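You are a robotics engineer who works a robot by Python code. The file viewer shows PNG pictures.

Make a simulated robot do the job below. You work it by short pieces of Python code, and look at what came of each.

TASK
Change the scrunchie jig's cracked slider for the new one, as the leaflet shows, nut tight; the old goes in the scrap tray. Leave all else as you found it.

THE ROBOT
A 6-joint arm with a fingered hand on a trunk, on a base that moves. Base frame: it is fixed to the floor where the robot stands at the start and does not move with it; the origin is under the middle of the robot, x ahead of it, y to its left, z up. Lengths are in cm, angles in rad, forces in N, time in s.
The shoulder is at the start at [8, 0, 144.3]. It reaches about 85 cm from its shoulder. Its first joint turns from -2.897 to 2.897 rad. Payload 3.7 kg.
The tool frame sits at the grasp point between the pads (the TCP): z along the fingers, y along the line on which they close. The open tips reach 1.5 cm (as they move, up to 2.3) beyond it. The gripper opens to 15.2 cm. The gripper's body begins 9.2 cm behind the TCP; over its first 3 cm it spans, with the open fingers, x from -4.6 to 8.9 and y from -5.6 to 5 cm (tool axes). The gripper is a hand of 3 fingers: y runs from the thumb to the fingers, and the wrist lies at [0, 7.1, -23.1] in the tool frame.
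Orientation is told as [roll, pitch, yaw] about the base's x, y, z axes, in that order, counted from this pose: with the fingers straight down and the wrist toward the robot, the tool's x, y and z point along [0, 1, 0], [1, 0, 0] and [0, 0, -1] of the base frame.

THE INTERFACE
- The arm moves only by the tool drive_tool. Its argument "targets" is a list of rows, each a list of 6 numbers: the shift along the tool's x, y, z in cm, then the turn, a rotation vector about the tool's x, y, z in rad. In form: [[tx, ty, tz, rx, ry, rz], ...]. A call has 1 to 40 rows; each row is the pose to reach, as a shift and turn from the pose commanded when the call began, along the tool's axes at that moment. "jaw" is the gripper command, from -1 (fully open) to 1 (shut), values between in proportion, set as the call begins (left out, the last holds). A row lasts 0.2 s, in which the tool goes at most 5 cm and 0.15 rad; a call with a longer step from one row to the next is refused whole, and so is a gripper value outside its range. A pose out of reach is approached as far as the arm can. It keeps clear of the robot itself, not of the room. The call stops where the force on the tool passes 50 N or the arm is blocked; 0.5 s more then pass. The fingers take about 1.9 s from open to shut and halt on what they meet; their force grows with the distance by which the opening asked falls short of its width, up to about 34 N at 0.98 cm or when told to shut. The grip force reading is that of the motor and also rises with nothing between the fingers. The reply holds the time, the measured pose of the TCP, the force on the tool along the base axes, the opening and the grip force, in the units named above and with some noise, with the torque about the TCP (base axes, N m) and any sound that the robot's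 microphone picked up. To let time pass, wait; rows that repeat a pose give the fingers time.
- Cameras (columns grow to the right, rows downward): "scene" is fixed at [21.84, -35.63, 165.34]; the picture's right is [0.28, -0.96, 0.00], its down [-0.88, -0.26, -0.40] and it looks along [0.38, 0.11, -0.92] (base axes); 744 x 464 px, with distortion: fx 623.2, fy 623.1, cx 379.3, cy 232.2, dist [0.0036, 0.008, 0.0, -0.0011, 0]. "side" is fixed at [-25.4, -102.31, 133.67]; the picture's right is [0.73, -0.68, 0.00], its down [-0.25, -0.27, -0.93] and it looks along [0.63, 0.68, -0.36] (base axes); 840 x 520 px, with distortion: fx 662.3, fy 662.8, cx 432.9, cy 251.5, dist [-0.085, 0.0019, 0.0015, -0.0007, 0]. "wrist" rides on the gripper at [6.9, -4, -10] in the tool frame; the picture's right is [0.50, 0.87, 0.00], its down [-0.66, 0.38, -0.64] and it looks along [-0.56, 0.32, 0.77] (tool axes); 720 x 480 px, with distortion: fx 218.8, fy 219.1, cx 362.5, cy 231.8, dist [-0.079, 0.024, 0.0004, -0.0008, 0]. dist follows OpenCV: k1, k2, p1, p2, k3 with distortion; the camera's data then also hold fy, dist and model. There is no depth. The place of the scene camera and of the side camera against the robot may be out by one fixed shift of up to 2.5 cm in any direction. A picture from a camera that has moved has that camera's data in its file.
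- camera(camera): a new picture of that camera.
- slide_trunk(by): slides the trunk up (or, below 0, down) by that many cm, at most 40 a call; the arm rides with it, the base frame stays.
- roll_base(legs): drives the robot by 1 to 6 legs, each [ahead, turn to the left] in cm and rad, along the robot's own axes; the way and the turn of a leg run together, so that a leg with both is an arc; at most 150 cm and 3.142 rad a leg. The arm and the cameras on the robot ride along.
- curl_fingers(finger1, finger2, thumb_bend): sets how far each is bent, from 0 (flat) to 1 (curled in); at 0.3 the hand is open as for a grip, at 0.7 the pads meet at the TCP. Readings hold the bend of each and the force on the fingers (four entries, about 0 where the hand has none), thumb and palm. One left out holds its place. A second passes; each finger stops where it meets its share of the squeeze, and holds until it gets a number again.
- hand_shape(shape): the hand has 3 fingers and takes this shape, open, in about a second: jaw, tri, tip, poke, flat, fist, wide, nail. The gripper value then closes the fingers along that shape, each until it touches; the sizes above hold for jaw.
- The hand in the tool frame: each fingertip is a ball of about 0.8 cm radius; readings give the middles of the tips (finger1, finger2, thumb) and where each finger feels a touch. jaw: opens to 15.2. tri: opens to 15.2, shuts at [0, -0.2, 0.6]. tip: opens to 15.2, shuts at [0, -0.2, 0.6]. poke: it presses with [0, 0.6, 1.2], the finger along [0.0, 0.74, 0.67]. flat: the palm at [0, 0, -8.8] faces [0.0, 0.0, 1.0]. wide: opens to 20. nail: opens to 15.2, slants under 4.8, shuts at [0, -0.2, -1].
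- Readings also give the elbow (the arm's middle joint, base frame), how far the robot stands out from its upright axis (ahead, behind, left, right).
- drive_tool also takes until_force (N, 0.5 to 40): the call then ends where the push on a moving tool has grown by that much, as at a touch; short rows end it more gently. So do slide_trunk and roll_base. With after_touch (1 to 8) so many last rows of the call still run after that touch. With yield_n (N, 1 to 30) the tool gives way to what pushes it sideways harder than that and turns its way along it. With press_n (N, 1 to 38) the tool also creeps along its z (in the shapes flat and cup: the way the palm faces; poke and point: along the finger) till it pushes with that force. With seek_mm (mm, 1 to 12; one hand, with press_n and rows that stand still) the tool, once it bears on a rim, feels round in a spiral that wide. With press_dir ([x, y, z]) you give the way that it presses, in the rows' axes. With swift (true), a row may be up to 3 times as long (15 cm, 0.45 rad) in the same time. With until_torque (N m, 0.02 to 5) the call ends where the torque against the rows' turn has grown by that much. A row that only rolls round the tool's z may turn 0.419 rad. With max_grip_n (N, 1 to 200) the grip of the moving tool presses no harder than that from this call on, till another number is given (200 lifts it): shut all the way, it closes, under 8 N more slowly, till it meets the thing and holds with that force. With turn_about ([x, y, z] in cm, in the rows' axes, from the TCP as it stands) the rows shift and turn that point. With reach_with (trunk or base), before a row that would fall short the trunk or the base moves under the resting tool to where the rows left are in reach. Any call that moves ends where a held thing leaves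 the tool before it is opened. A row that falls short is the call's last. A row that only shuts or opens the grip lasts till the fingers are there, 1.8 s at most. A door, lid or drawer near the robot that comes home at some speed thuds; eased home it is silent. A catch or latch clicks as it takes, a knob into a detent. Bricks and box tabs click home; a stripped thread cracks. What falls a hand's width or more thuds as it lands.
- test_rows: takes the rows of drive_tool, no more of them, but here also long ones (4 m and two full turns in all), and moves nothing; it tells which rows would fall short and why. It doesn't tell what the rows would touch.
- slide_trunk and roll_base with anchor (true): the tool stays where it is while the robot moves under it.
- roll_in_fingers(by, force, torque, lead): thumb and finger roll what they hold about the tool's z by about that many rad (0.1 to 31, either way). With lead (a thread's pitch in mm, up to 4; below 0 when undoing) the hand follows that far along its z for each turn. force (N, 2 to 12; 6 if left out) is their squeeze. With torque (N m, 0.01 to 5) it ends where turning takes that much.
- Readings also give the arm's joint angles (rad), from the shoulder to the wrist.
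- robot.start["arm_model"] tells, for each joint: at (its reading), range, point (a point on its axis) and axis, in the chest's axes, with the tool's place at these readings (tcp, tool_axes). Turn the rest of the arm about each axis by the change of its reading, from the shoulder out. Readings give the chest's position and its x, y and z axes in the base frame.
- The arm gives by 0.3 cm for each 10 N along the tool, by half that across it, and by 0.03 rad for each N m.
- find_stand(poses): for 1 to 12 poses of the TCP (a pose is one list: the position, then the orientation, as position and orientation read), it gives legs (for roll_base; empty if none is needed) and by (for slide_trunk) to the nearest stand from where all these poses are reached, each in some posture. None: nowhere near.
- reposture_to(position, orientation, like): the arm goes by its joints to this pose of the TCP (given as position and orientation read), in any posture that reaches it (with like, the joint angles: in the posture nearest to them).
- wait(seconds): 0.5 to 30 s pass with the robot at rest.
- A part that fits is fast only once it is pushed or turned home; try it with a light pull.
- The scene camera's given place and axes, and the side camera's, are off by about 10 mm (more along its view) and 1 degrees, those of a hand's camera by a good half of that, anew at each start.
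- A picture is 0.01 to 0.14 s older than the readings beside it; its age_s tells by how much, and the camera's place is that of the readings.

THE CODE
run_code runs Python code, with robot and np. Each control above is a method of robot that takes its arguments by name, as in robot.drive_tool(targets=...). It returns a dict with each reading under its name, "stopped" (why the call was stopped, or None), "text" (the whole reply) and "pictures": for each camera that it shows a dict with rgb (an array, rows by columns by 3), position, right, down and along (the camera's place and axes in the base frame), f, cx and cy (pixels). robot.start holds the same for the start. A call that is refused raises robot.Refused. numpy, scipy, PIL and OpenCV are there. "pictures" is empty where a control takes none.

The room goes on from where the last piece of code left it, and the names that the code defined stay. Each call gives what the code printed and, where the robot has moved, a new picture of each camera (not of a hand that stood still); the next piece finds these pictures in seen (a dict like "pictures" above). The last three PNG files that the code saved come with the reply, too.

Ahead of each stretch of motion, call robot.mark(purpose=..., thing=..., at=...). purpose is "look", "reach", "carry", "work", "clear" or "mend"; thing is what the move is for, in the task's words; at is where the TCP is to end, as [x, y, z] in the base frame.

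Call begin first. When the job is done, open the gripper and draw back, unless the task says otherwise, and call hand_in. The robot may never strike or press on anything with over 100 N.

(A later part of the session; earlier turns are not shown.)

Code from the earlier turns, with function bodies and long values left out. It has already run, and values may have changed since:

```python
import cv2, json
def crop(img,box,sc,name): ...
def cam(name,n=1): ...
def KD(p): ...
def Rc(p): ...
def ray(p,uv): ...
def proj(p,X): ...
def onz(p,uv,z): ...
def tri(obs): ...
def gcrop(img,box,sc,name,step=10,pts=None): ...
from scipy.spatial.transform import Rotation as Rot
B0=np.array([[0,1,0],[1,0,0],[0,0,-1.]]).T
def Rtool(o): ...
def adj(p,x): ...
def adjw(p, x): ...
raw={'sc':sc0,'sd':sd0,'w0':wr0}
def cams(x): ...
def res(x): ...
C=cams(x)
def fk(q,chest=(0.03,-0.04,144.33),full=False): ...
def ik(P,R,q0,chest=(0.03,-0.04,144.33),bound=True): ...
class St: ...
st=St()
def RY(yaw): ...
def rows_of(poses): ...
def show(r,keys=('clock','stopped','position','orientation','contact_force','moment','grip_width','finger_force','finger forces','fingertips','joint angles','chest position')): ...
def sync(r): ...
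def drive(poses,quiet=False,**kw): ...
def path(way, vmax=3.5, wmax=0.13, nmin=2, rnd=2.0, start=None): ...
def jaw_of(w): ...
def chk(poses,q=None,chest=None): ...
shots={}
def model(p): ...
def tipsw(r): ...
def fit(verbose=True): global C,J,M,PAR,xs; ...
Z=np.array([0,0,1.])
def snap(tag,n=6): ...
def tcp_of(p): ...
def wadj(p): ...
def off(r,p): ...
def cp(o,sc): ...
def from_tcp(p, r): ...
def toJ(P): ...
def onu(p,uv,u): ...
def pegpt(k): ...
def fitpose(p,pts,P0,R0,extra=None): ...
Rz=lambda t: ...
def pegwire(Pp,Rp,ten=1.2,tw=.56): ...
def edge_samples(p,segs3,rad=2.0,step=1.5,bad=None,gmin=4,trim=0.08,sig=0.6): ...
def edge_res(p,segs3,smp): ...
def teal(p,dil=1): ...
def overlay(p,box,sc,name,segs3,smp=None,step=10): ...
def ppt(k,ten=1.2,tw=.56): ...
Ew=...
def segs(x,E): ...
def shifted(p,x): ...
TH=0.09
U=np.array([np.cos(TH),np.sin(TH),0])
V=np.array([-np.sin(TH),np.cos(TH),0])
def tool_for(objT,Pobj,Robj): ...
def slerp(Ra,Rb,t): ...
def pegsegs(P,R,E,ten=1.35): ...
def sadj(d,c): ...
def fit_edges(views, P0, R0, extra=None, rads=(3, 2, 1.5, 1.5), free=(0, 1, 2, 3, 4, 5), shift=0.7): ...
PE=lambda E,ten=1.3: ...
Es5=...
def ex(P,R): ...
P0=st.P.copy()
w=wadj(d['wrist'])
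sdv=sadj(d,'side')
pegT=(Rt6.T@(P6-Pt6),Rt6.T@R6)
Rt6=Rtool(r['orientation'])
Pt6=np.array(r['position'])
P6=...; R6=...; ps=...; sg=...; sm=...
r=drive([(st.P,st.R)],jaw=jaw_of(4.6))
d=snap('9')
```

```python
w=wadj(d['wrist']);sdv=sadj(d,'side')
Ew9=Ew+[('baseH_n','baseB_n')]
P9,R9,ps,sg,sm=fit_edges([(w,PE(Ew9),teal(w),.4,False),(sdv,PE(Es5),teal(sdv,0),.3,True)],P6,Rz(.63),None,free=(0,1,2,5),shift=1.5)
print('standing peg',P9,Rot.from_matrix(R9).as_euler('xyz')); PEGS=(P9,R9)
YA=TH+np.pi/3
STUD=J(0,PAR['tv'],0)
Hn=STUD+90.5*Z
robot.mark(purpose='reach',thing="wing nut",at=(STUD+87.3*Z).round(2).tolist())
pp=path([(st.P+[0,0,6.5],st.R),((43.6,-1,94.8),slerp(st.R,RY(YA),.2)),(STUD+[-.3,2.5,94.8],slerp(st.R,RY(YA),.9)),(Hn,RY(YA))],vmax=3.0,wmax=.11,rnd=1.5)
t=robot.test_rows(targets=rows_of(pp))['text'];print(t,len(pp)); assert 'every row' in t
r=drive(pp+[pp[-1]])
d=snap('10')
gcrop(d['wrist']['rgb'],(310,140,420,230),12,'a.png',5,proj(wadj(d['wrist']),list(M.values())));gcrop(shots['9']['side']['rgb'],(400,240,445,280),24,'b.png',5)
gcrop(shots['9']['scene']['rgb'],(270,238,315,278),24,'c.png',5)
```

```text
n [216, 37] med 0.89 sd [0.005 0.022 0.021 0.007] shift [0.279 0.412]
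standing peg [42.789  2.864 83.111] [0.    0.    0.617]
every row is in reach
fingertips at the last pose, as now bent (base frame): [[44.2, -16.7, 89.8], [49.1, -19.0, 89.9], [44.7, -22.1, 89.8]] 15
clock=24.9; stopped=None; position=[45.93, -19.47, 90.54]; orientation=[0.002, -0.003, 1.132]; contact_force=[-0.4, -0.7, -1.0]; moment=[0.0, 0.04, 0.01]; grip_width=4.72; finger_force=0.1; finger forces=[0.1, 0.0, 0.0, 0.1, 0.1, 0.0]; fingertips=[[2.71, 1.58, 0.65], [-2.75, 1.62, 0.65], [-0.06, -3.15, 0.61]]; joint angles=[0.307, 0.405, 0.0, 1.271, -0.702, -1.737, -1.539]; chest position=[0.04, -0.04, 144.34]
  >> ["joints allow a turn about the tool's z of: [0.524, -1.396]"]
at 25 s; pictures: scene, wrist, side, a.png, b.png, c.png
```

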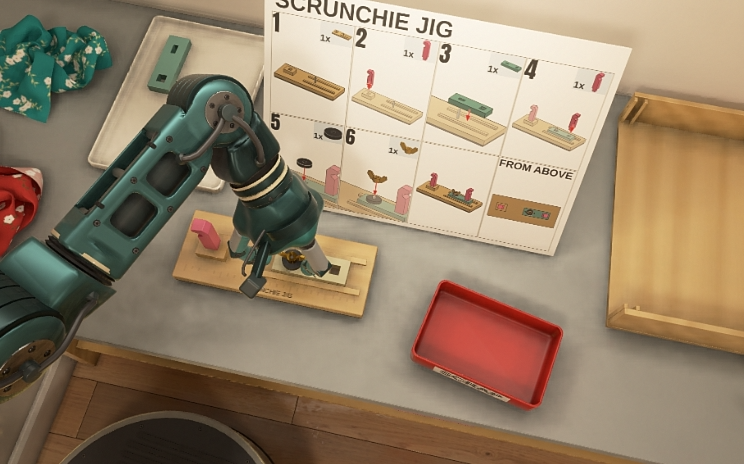

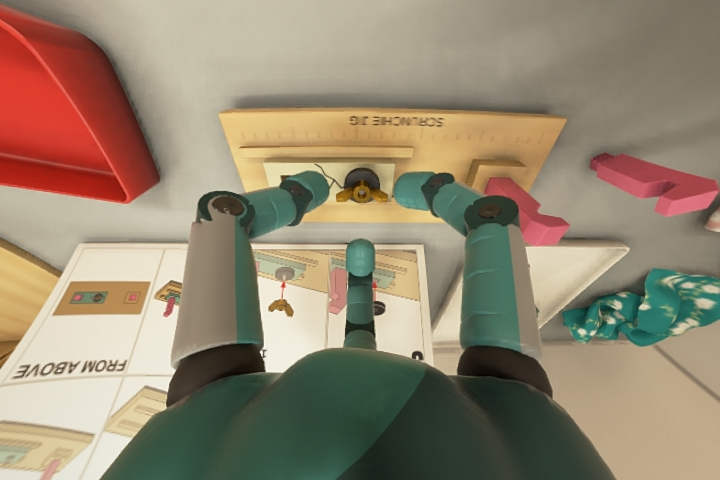

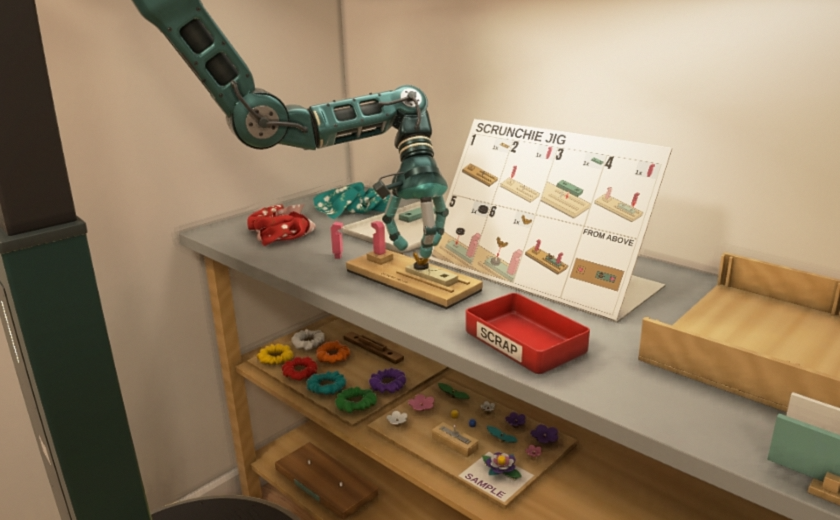

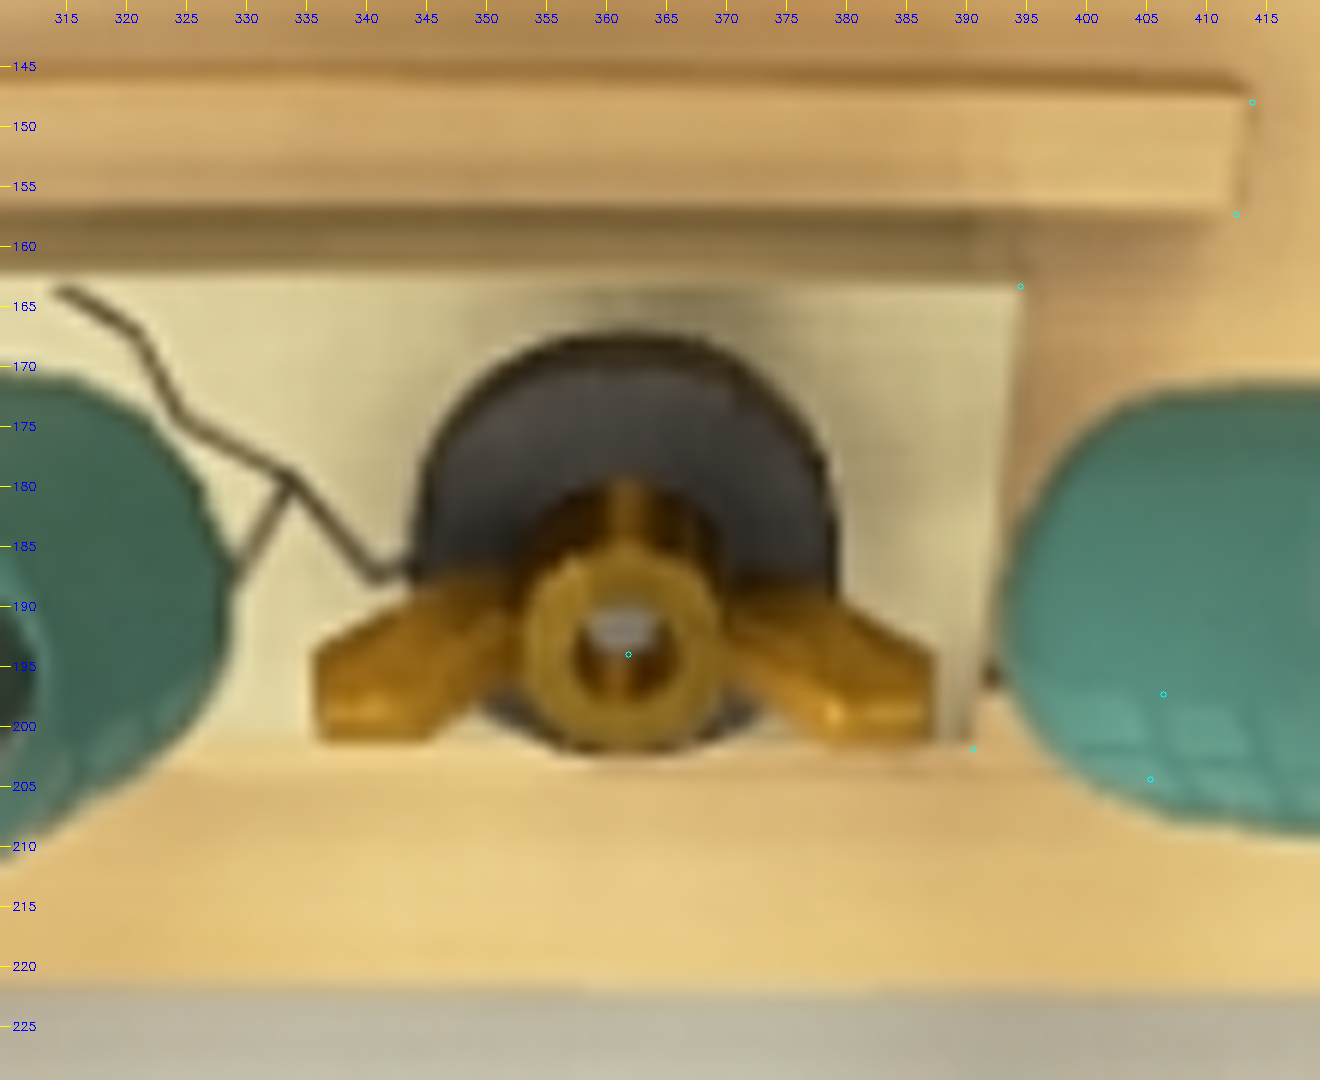

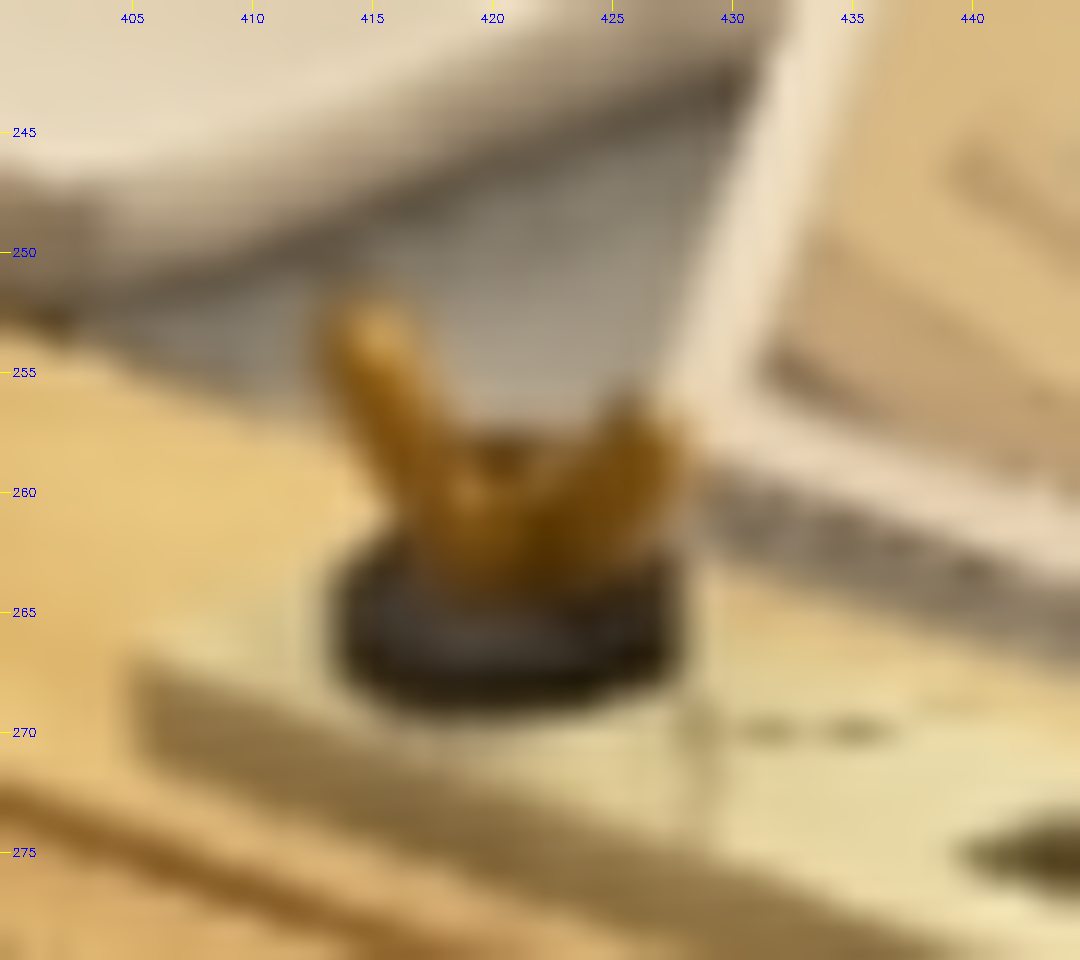

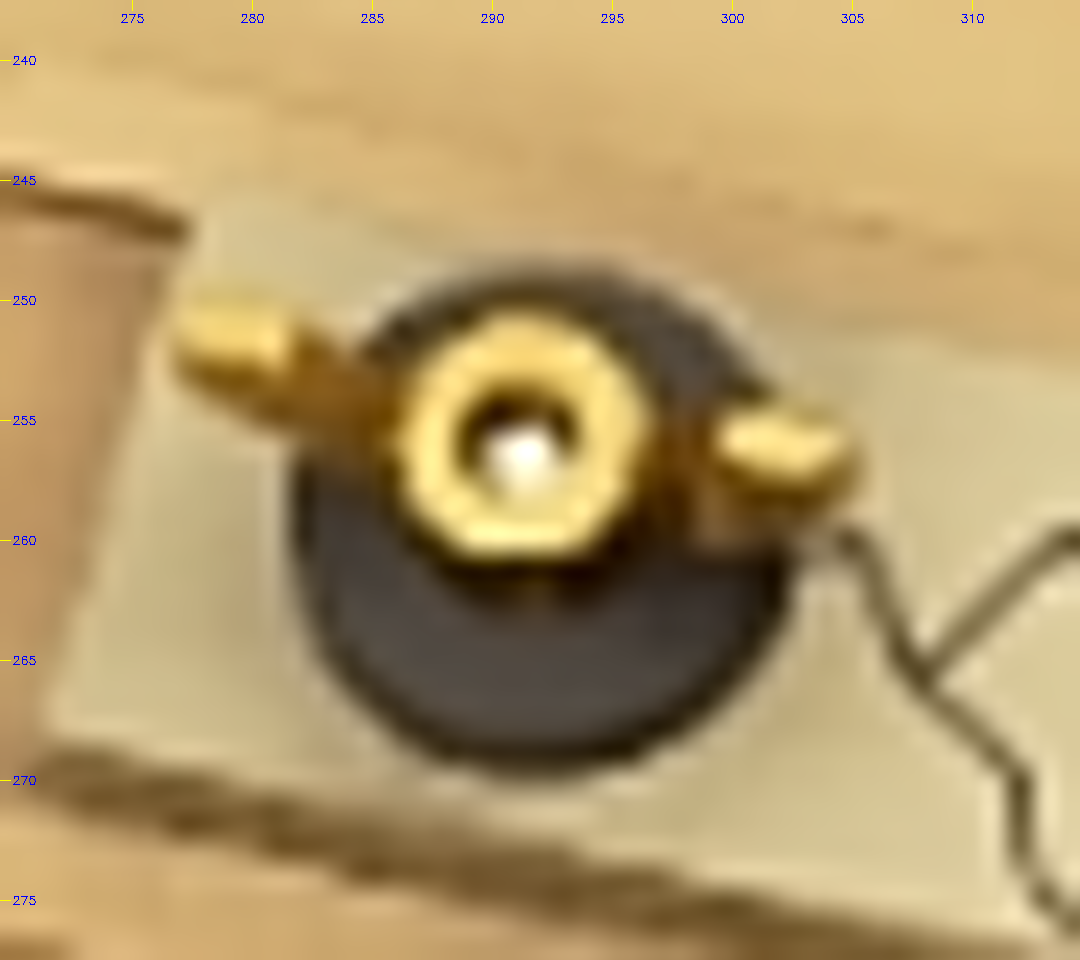

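```python
WP=np.array([6.93,-4,-10.])
w=wadj(d['wrist']); a=cp((310,140),12); s24=cp((400,240),24); c24=cp((270,238),24)
for n,o in {'hub':[(w,a(625,643)),(C['sd'],s24(505,455)),(C['sc'],c24(520,432))],'wingL':[(w,a(872,712)),(C['sd'],s24(370,312)),(C['sc'],c24(232,330))],'wingR':[(w,a(372,712)),(C['sd'],s24(650,410)),(C['sc'],c24(780,438))],'stud':[(w,a(622,625)),(C['sc'],c24(525,458))]}.items():
    P,e=tri(o);print(n,toJ(P),e)
for n,uv,z in (('washer near',(625,368),85.72),('washer far',(625,757),85.72),('washer l',(412,570),85.72),('washer r',(838,570),85.72),('washer bottom near',(625,331),85.22),('hub l',(522,643),86.88),('hub r',(727,643),86.88),('hole l',(573,650),86.88),('hole r',(678,650),86.88),('hub base near',(625,480),85.72),('wing tip',(312,700),87.7),('wing tip',(935,700),87.7)):
    print(n,toJ(onz(w,a(*uv),z)))
P,R=tcp_of(d['wrist']);print('tcp',toJ(P),Rot.from_matrix(R@B0.T).as_euler('xyz'),'cmd',toJ(st.P),'read',toJ(r['position']))
for t in ('1','2','3','4','5','9'):
    print(t,tcp_of(shots[t]['wrist'])[0]-shots[t]['r']['position'])
```

```text
hub [-0.022 -2.509 86.942] [0.08, 0.04, 0.05]
wingL [-0.02  -1.057 87.735] [0.09, 0.08, 0.08]
wingR [ 0.007 -4.006 87.684] [0.07, 0.04, 0.03]
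stud [-0.043 -2.511 86.65 ] [0.03, 0.03]
washer near [-1.333 -2.522 85.72 ]
washer far [ 1.456 -2.502 85.72 ]
washer l [ 0.053 -3.882 85.72 ]
washer r [ 0.037 -1.14  85.72 ]
washer bottom near [-1.36 -2.52 85.22]
hub l [-0.073 -3.143 86.88 ]
hub r [-0.08 -1.9  86.88]
hole l [-0.027 -2.834 86.88 ]
hole r [-0.03  -2.197 86.88 ]
hub base near [-0.585 -2.517 85.72 ]
wing tip [-0.16  -4.336 87.7  ]
wing tip [-0.179 -0.724 87.7  ]
tcp [-0.049 -2.529 90.389] [ 0.002 -0.     1.134] cmd [-0.  -2.5 90.5] read [-0.154 -2.623 90.54 ]
1 [0.125 0.037 0.073]
2 [-0.051  0.001 -0.107]
3 [-0.056 -0.006 -0.111]
4 [-0.063 -0.089 -0.048]
5 [0.029 0.104 0.061]
9 [-0.149  0.021  0.12 ]
at 25 s; pictures: none, as the robot has not moved
```

```python
robot.mark(purpose='reach',thing="wing nut",at=(STUD+87.4*Z).round(2).tolist())
pp=path([(st.P-3.0*Z+0.03*U,st.R)],vmax=1.2)
r=drive(pp,until_force=6)
d=snap('11');P,R=tcp_of(d['wrist']);print('tcp',toJ(P))
assert not r['stopped']
r=drive([(st.P,st.R)],jaw=1,max_grip_n=8)
d=snap('12');P,R=tcp_of(d['wrist']);print('tcp',toJ(P))
gcrop(d['wrist']['rgb'],(300,160,430,260),10,'a.png',5);gcrop(d['side']['rgb'],(390,225,460,285),16,'b.png',5)
```

```text
clock=26.7; stopped=None; position=[45.94, -19.36, 87.5]; orientation=[0.002, 0.001, 1.132]; contact_force=[0.8, 0.9, 0.0]; moment=[-0.01, -0.01, 0.02]; grip_width=4.72; finger_force=0.1; finger forces=[0.0, 0.0, 0.0, 0.0, 0.0, 0.0]; fingertips=[[2.71, 1.58, 0.65], [-2.75, 1.62, 0.65], [-0.06, -3.15, 0.61]]; joint angles=[0.307, 0.414, 0.0, 1.14, -0.693, -1.642, -1.461]; chest position=[0.03, -0.03, 144.33]
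  >> ["joints allow a turn about the tool's z of: [4.538, -1.396]"]
tcp [-0.106 -2.596 87.359]
clock=28.6; stopped=None; position=[45.89, -19.45, 87.61]; orientation=[0.002, 0.001, 1.132]; contact_force=[-1.2, 0.3, 2.3]; moment=[-0.02, 0.05, -0.03]; grip_width=1.7; finger_force=5.2; finger forces=[4.9, 2.8, 0.1, 0.1, 3.1, 0.0]; fingertips=[[1.26, 0.81, 0.63], [-1.52, 0.91, 0.48], [0.0, -1.53, 0.61]]; joint angles=[0.307, 0.414, 0.0, 1.143, -0.693, -1.646, -1.464]; chest position=[-0.02, -0.03, 144.34]
  >> ['mean force: [-0.44, -0.19, 0.49]', 'touch: [[1.23, 0.72, 1.28], [-1.21, 0.82, 1.39], [-0.3, -1.05, 0.84]]', "joints allow a turn about the tool's z of: [4.538, -1.396]"]
tcp [-0.095 -2.582 87.542]
at 29 s; pictures: scene, wrist, side, a.png, b.png
```

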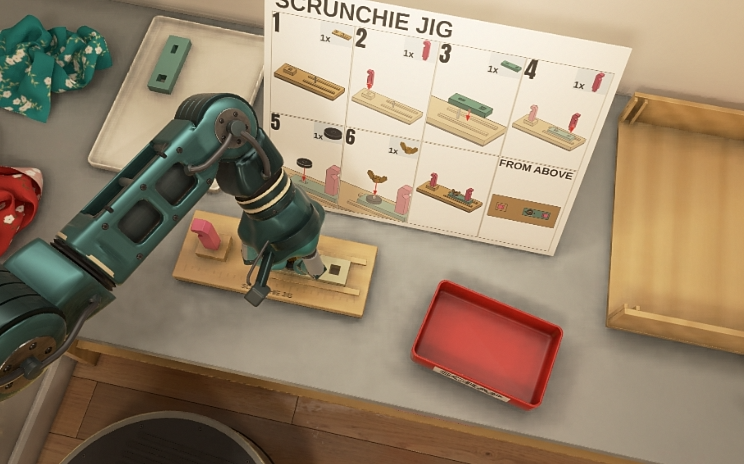

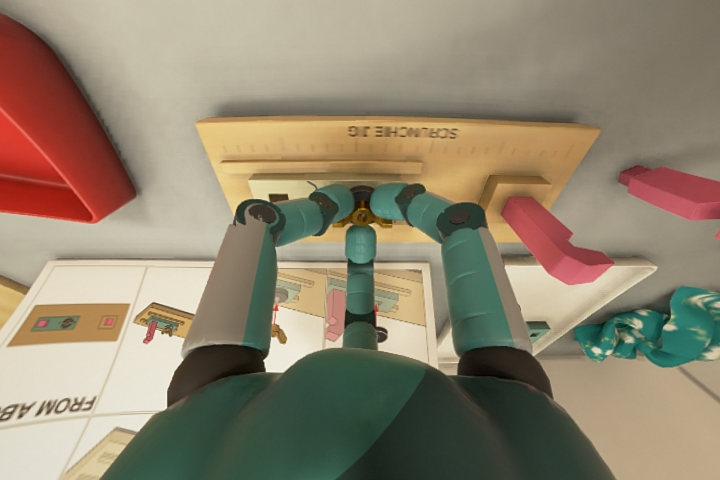

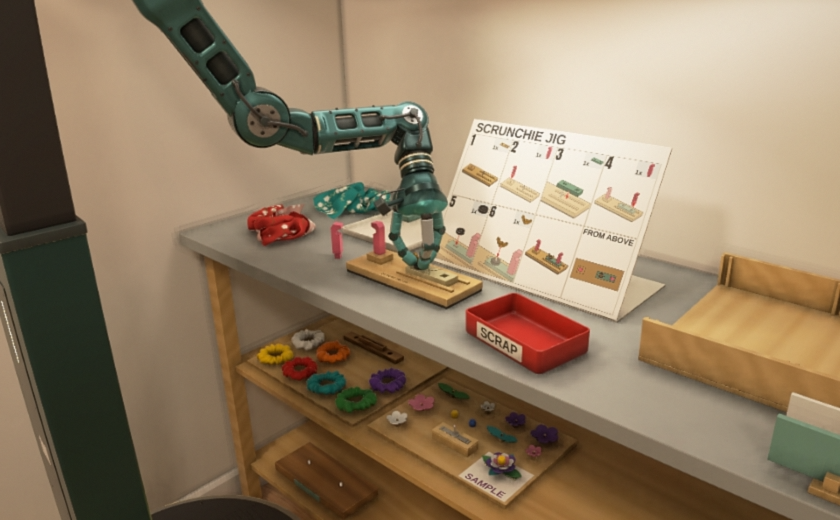

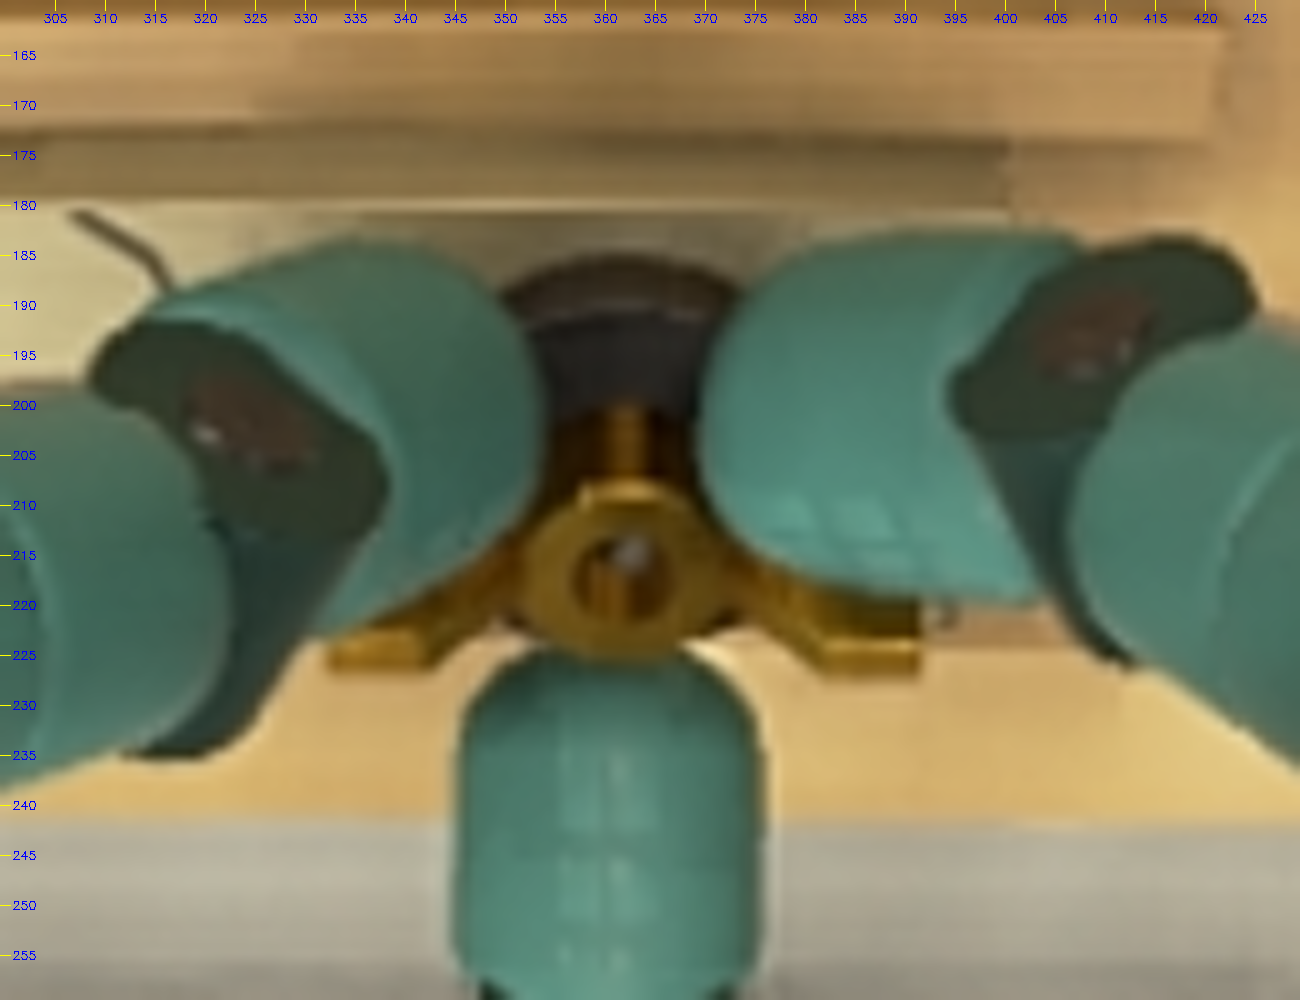

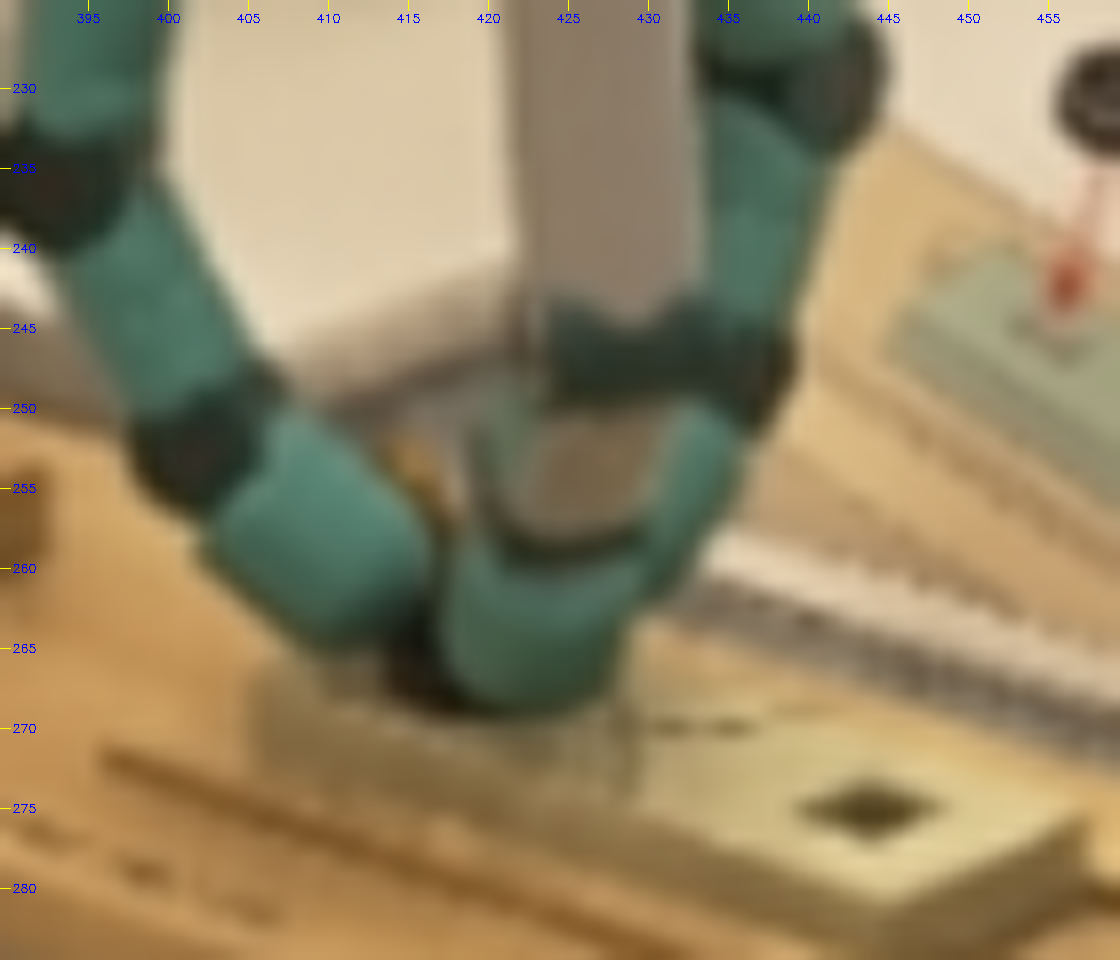

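```python
robot.mark(purpose='work',thing="wing nut: undo",at=(STUD+88.3*Z).round(2).tolist())
r=drive([(st.P+0.2*Z+0.05*U+0.05*V,st.R)])
r=robot.roll_in_fingers(by=-3.14,force=6,lead=-1.5); print(r['text']); sync(r)
d=snap('13');P,R=tcp_of(d['wrist']);print('tcp',toJ(P),Rot.from_matrix(R@B0.T).as_euler('xyz'))
gcrop(d['wrist']['rgb'],(300,160,430,260),10,'a.png',5);gcrop(d['side']['rgb'],(390,225,460,285),16,'b.png',5)
```

```text
clock=29.2; stopped=None; position=[45.89, -19.35, 87.6]; orientation=[0.003, -0.002, 1.132]; contact_force=[-3.0, -1.1, -0.7]; moment=[0.0, -0.06, -0.08]; grip_width=1.56; finger_force=7.9; finger forces=[5.7, 6.5, 0.0, 0.1, 5.9, 0.0]; fingertips=[[1.31, 0.82, 0.64], [-1.52, 0.91, 0.48], [0.0, -1.3, 0.48]]; joint angles=[0.305, 0.412, 0.0, 1.152, -0.693, -1.653, -1.464]; chest position=[-0.09, -0.16, 144.22]
  >> ['touch: [[1.17, 0.49, 1.42], [-1.33, 0.77, 1.42], [-0.25, -0.83, 0.62]]', "joints allow a turn about the tool's z of: [4.538, -1.396]"]
clock: 63.9
position: [46.52, -19.39, 87.87]
orientation: [0.031, -0.024, 0.968]
contact_force: [0.0, -1.3, 0.6]
mean force: [0.37, -0.43, 0.33]
moment: [-0.02, 0.03, 0.0]
grip_width: 2.26
finger_force: 0.0
shape: tip
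bend: [0.65, 0.69, 0.63]
finger forces: [0.0, 0.1, 0.1, 0.0, 0.4, 0.0]
fingertips: [[1.54, 0.99, 0.66], [-1.13, 0.64, 0.34], [0.02, -1.91, 0.44]]
touch: [-, -, [0.71, -1.59, 0.37]]
joint angles: [0.325, 0.492, 0.0, 1.028, -0.644, -1.726, -1.339]
elbow: [26.01, -6.1, 115.62]
trunk travel left (down, up): [-80.3, 3.7]
robot x, y, heading: [0.07, -0.19, 0.001]
stands out: [56.2, 26.8, 30.4, 30.4]
chest position: [0.0, 0.04, 144.3]
chest axes: [[1.0, 0.0, -0.0001], [0.0, 1.0, 0.0001], [0.0001, -0.0001, 1.0]]
fingers rolled: -3.142
strokes: 5
tcp [ 0.378 -2.582 87.793] [ 0.031 -0.027  0.97 ]
at 64 s; pictures: scene, wrist, side, a.png, b.png
```

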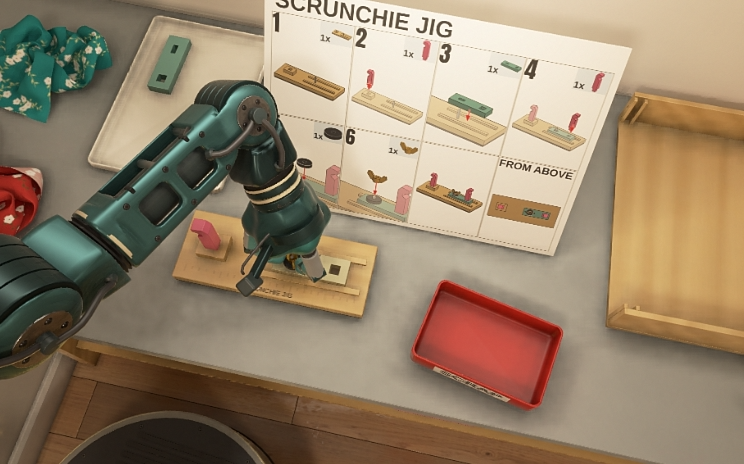

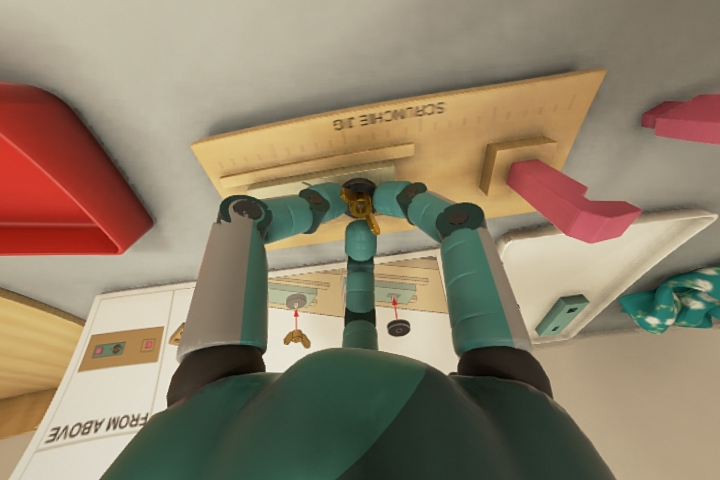

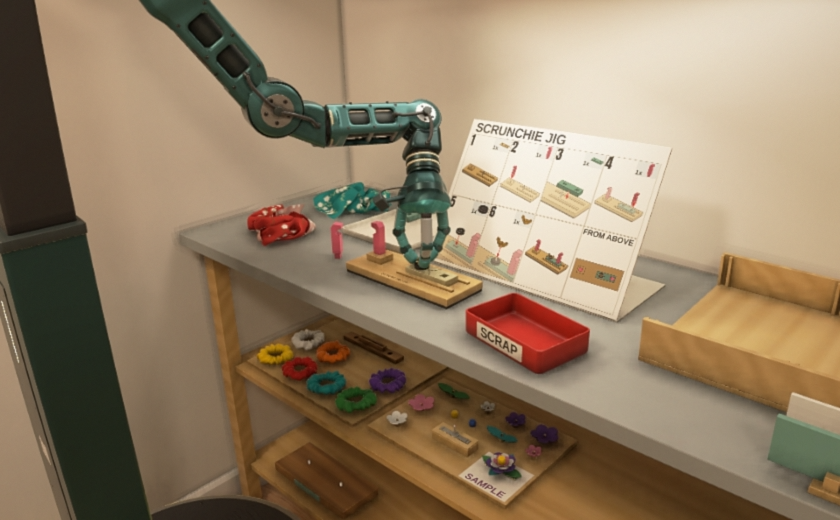

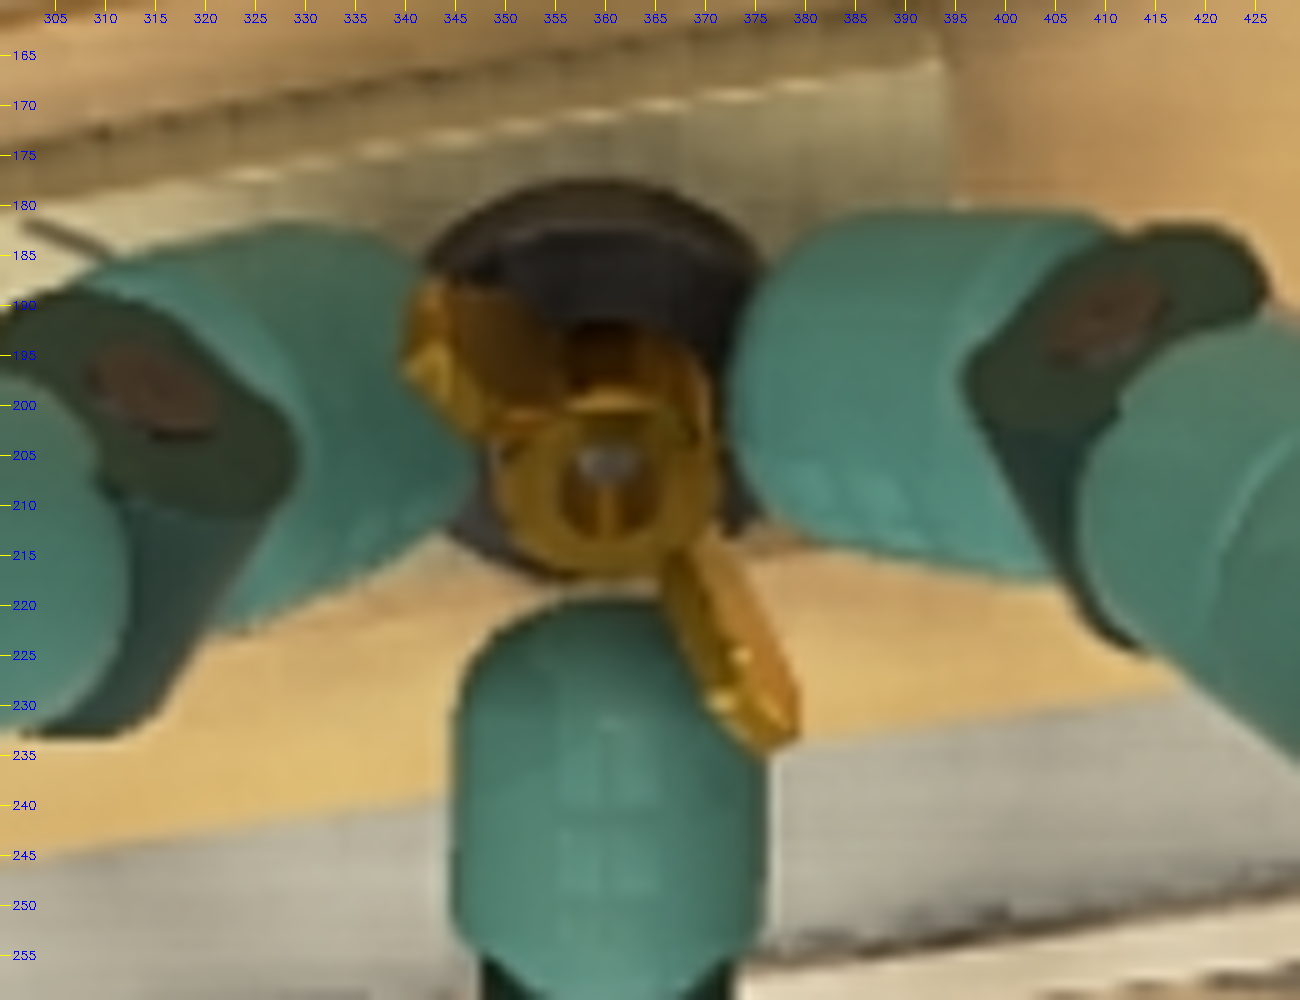

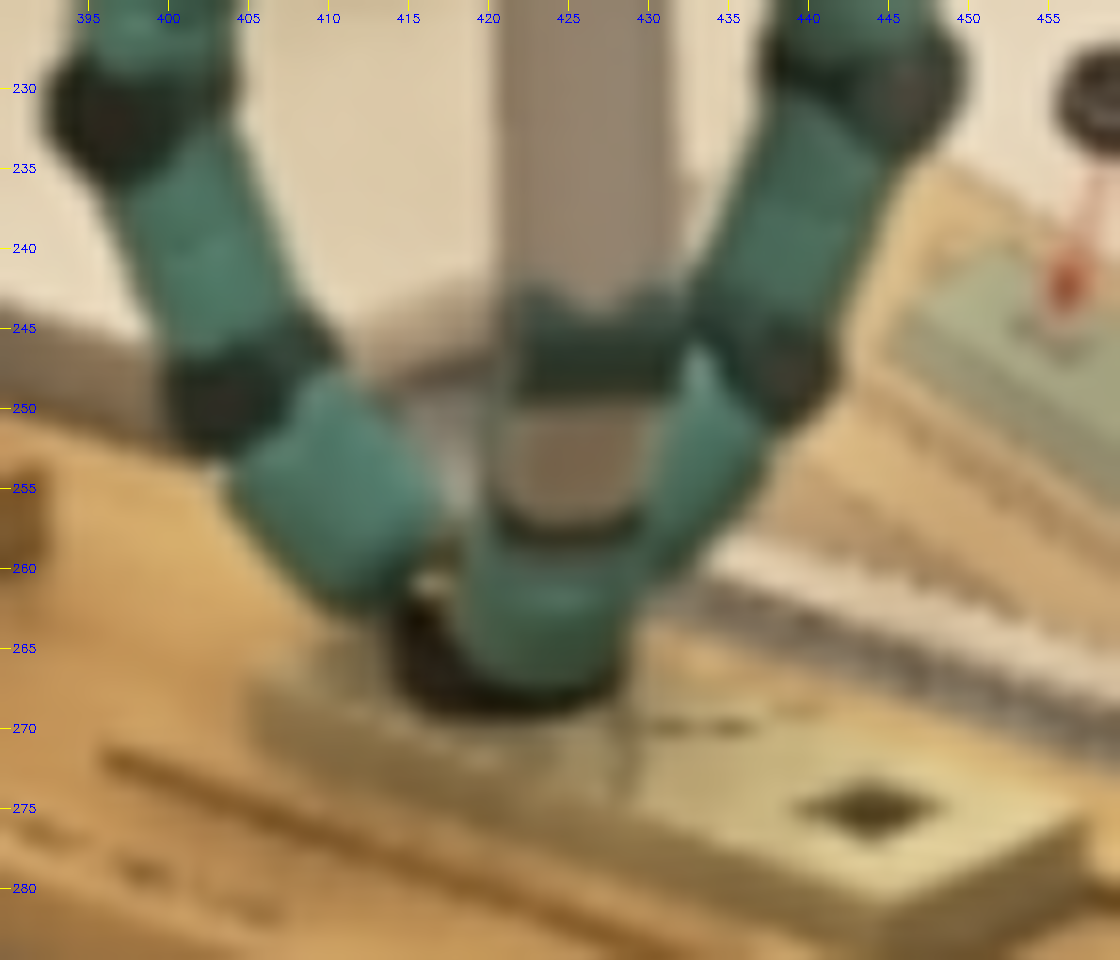

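```python
# did the jig move?
g=lambda im:cv2.cvtColor(im,cv2.COLOR_RGB2GRAY).astype(np.float32)
for box in((165,200,215,290),(335,270,385,325)):
    x0_,y0_,x1_,y1_=box;print(cv2.phaseCorrelate(g(shots['9']['scene']['rgb'])[y0_:y1_,x0_:x1_],g(d['scene']['rgb'])[y0_:y1_,x0_:x1_],cv2.createHanningWindow((x1_-x0_,y1_-y0_),cv2.CV_32F)))
for t,k in(('9','w9'),('10','w10'),('13','w13')): raw[k]=shots[t]['wrist']
Cn={k:wadj(raw[k]) for k in('w9','w10','w13')}
gcrop(raw['w9']['rgb'],(60,0,400,190),4,'a.png',10,proj(Cn['w9'],list(M.values())))
gcrop(raw['w10']['rgb'],(205,95,580,235),4,'b.png',10,proj(Cn['w10'],list(M.values())))
gcrop(raw['w13']['rgb'],(180,60,620,260),3.5,'c.png',10,proj(Cn['w13'],list(M.values())))
```

```text
((-0.23153200475997693, 0.09766445069365659), 0.5641058019002279)
((-0.1241901368828735, 0.07348043559760953), 0.9838539460500081)
at 64 s; pictures: a.png, b.png, c.png
```

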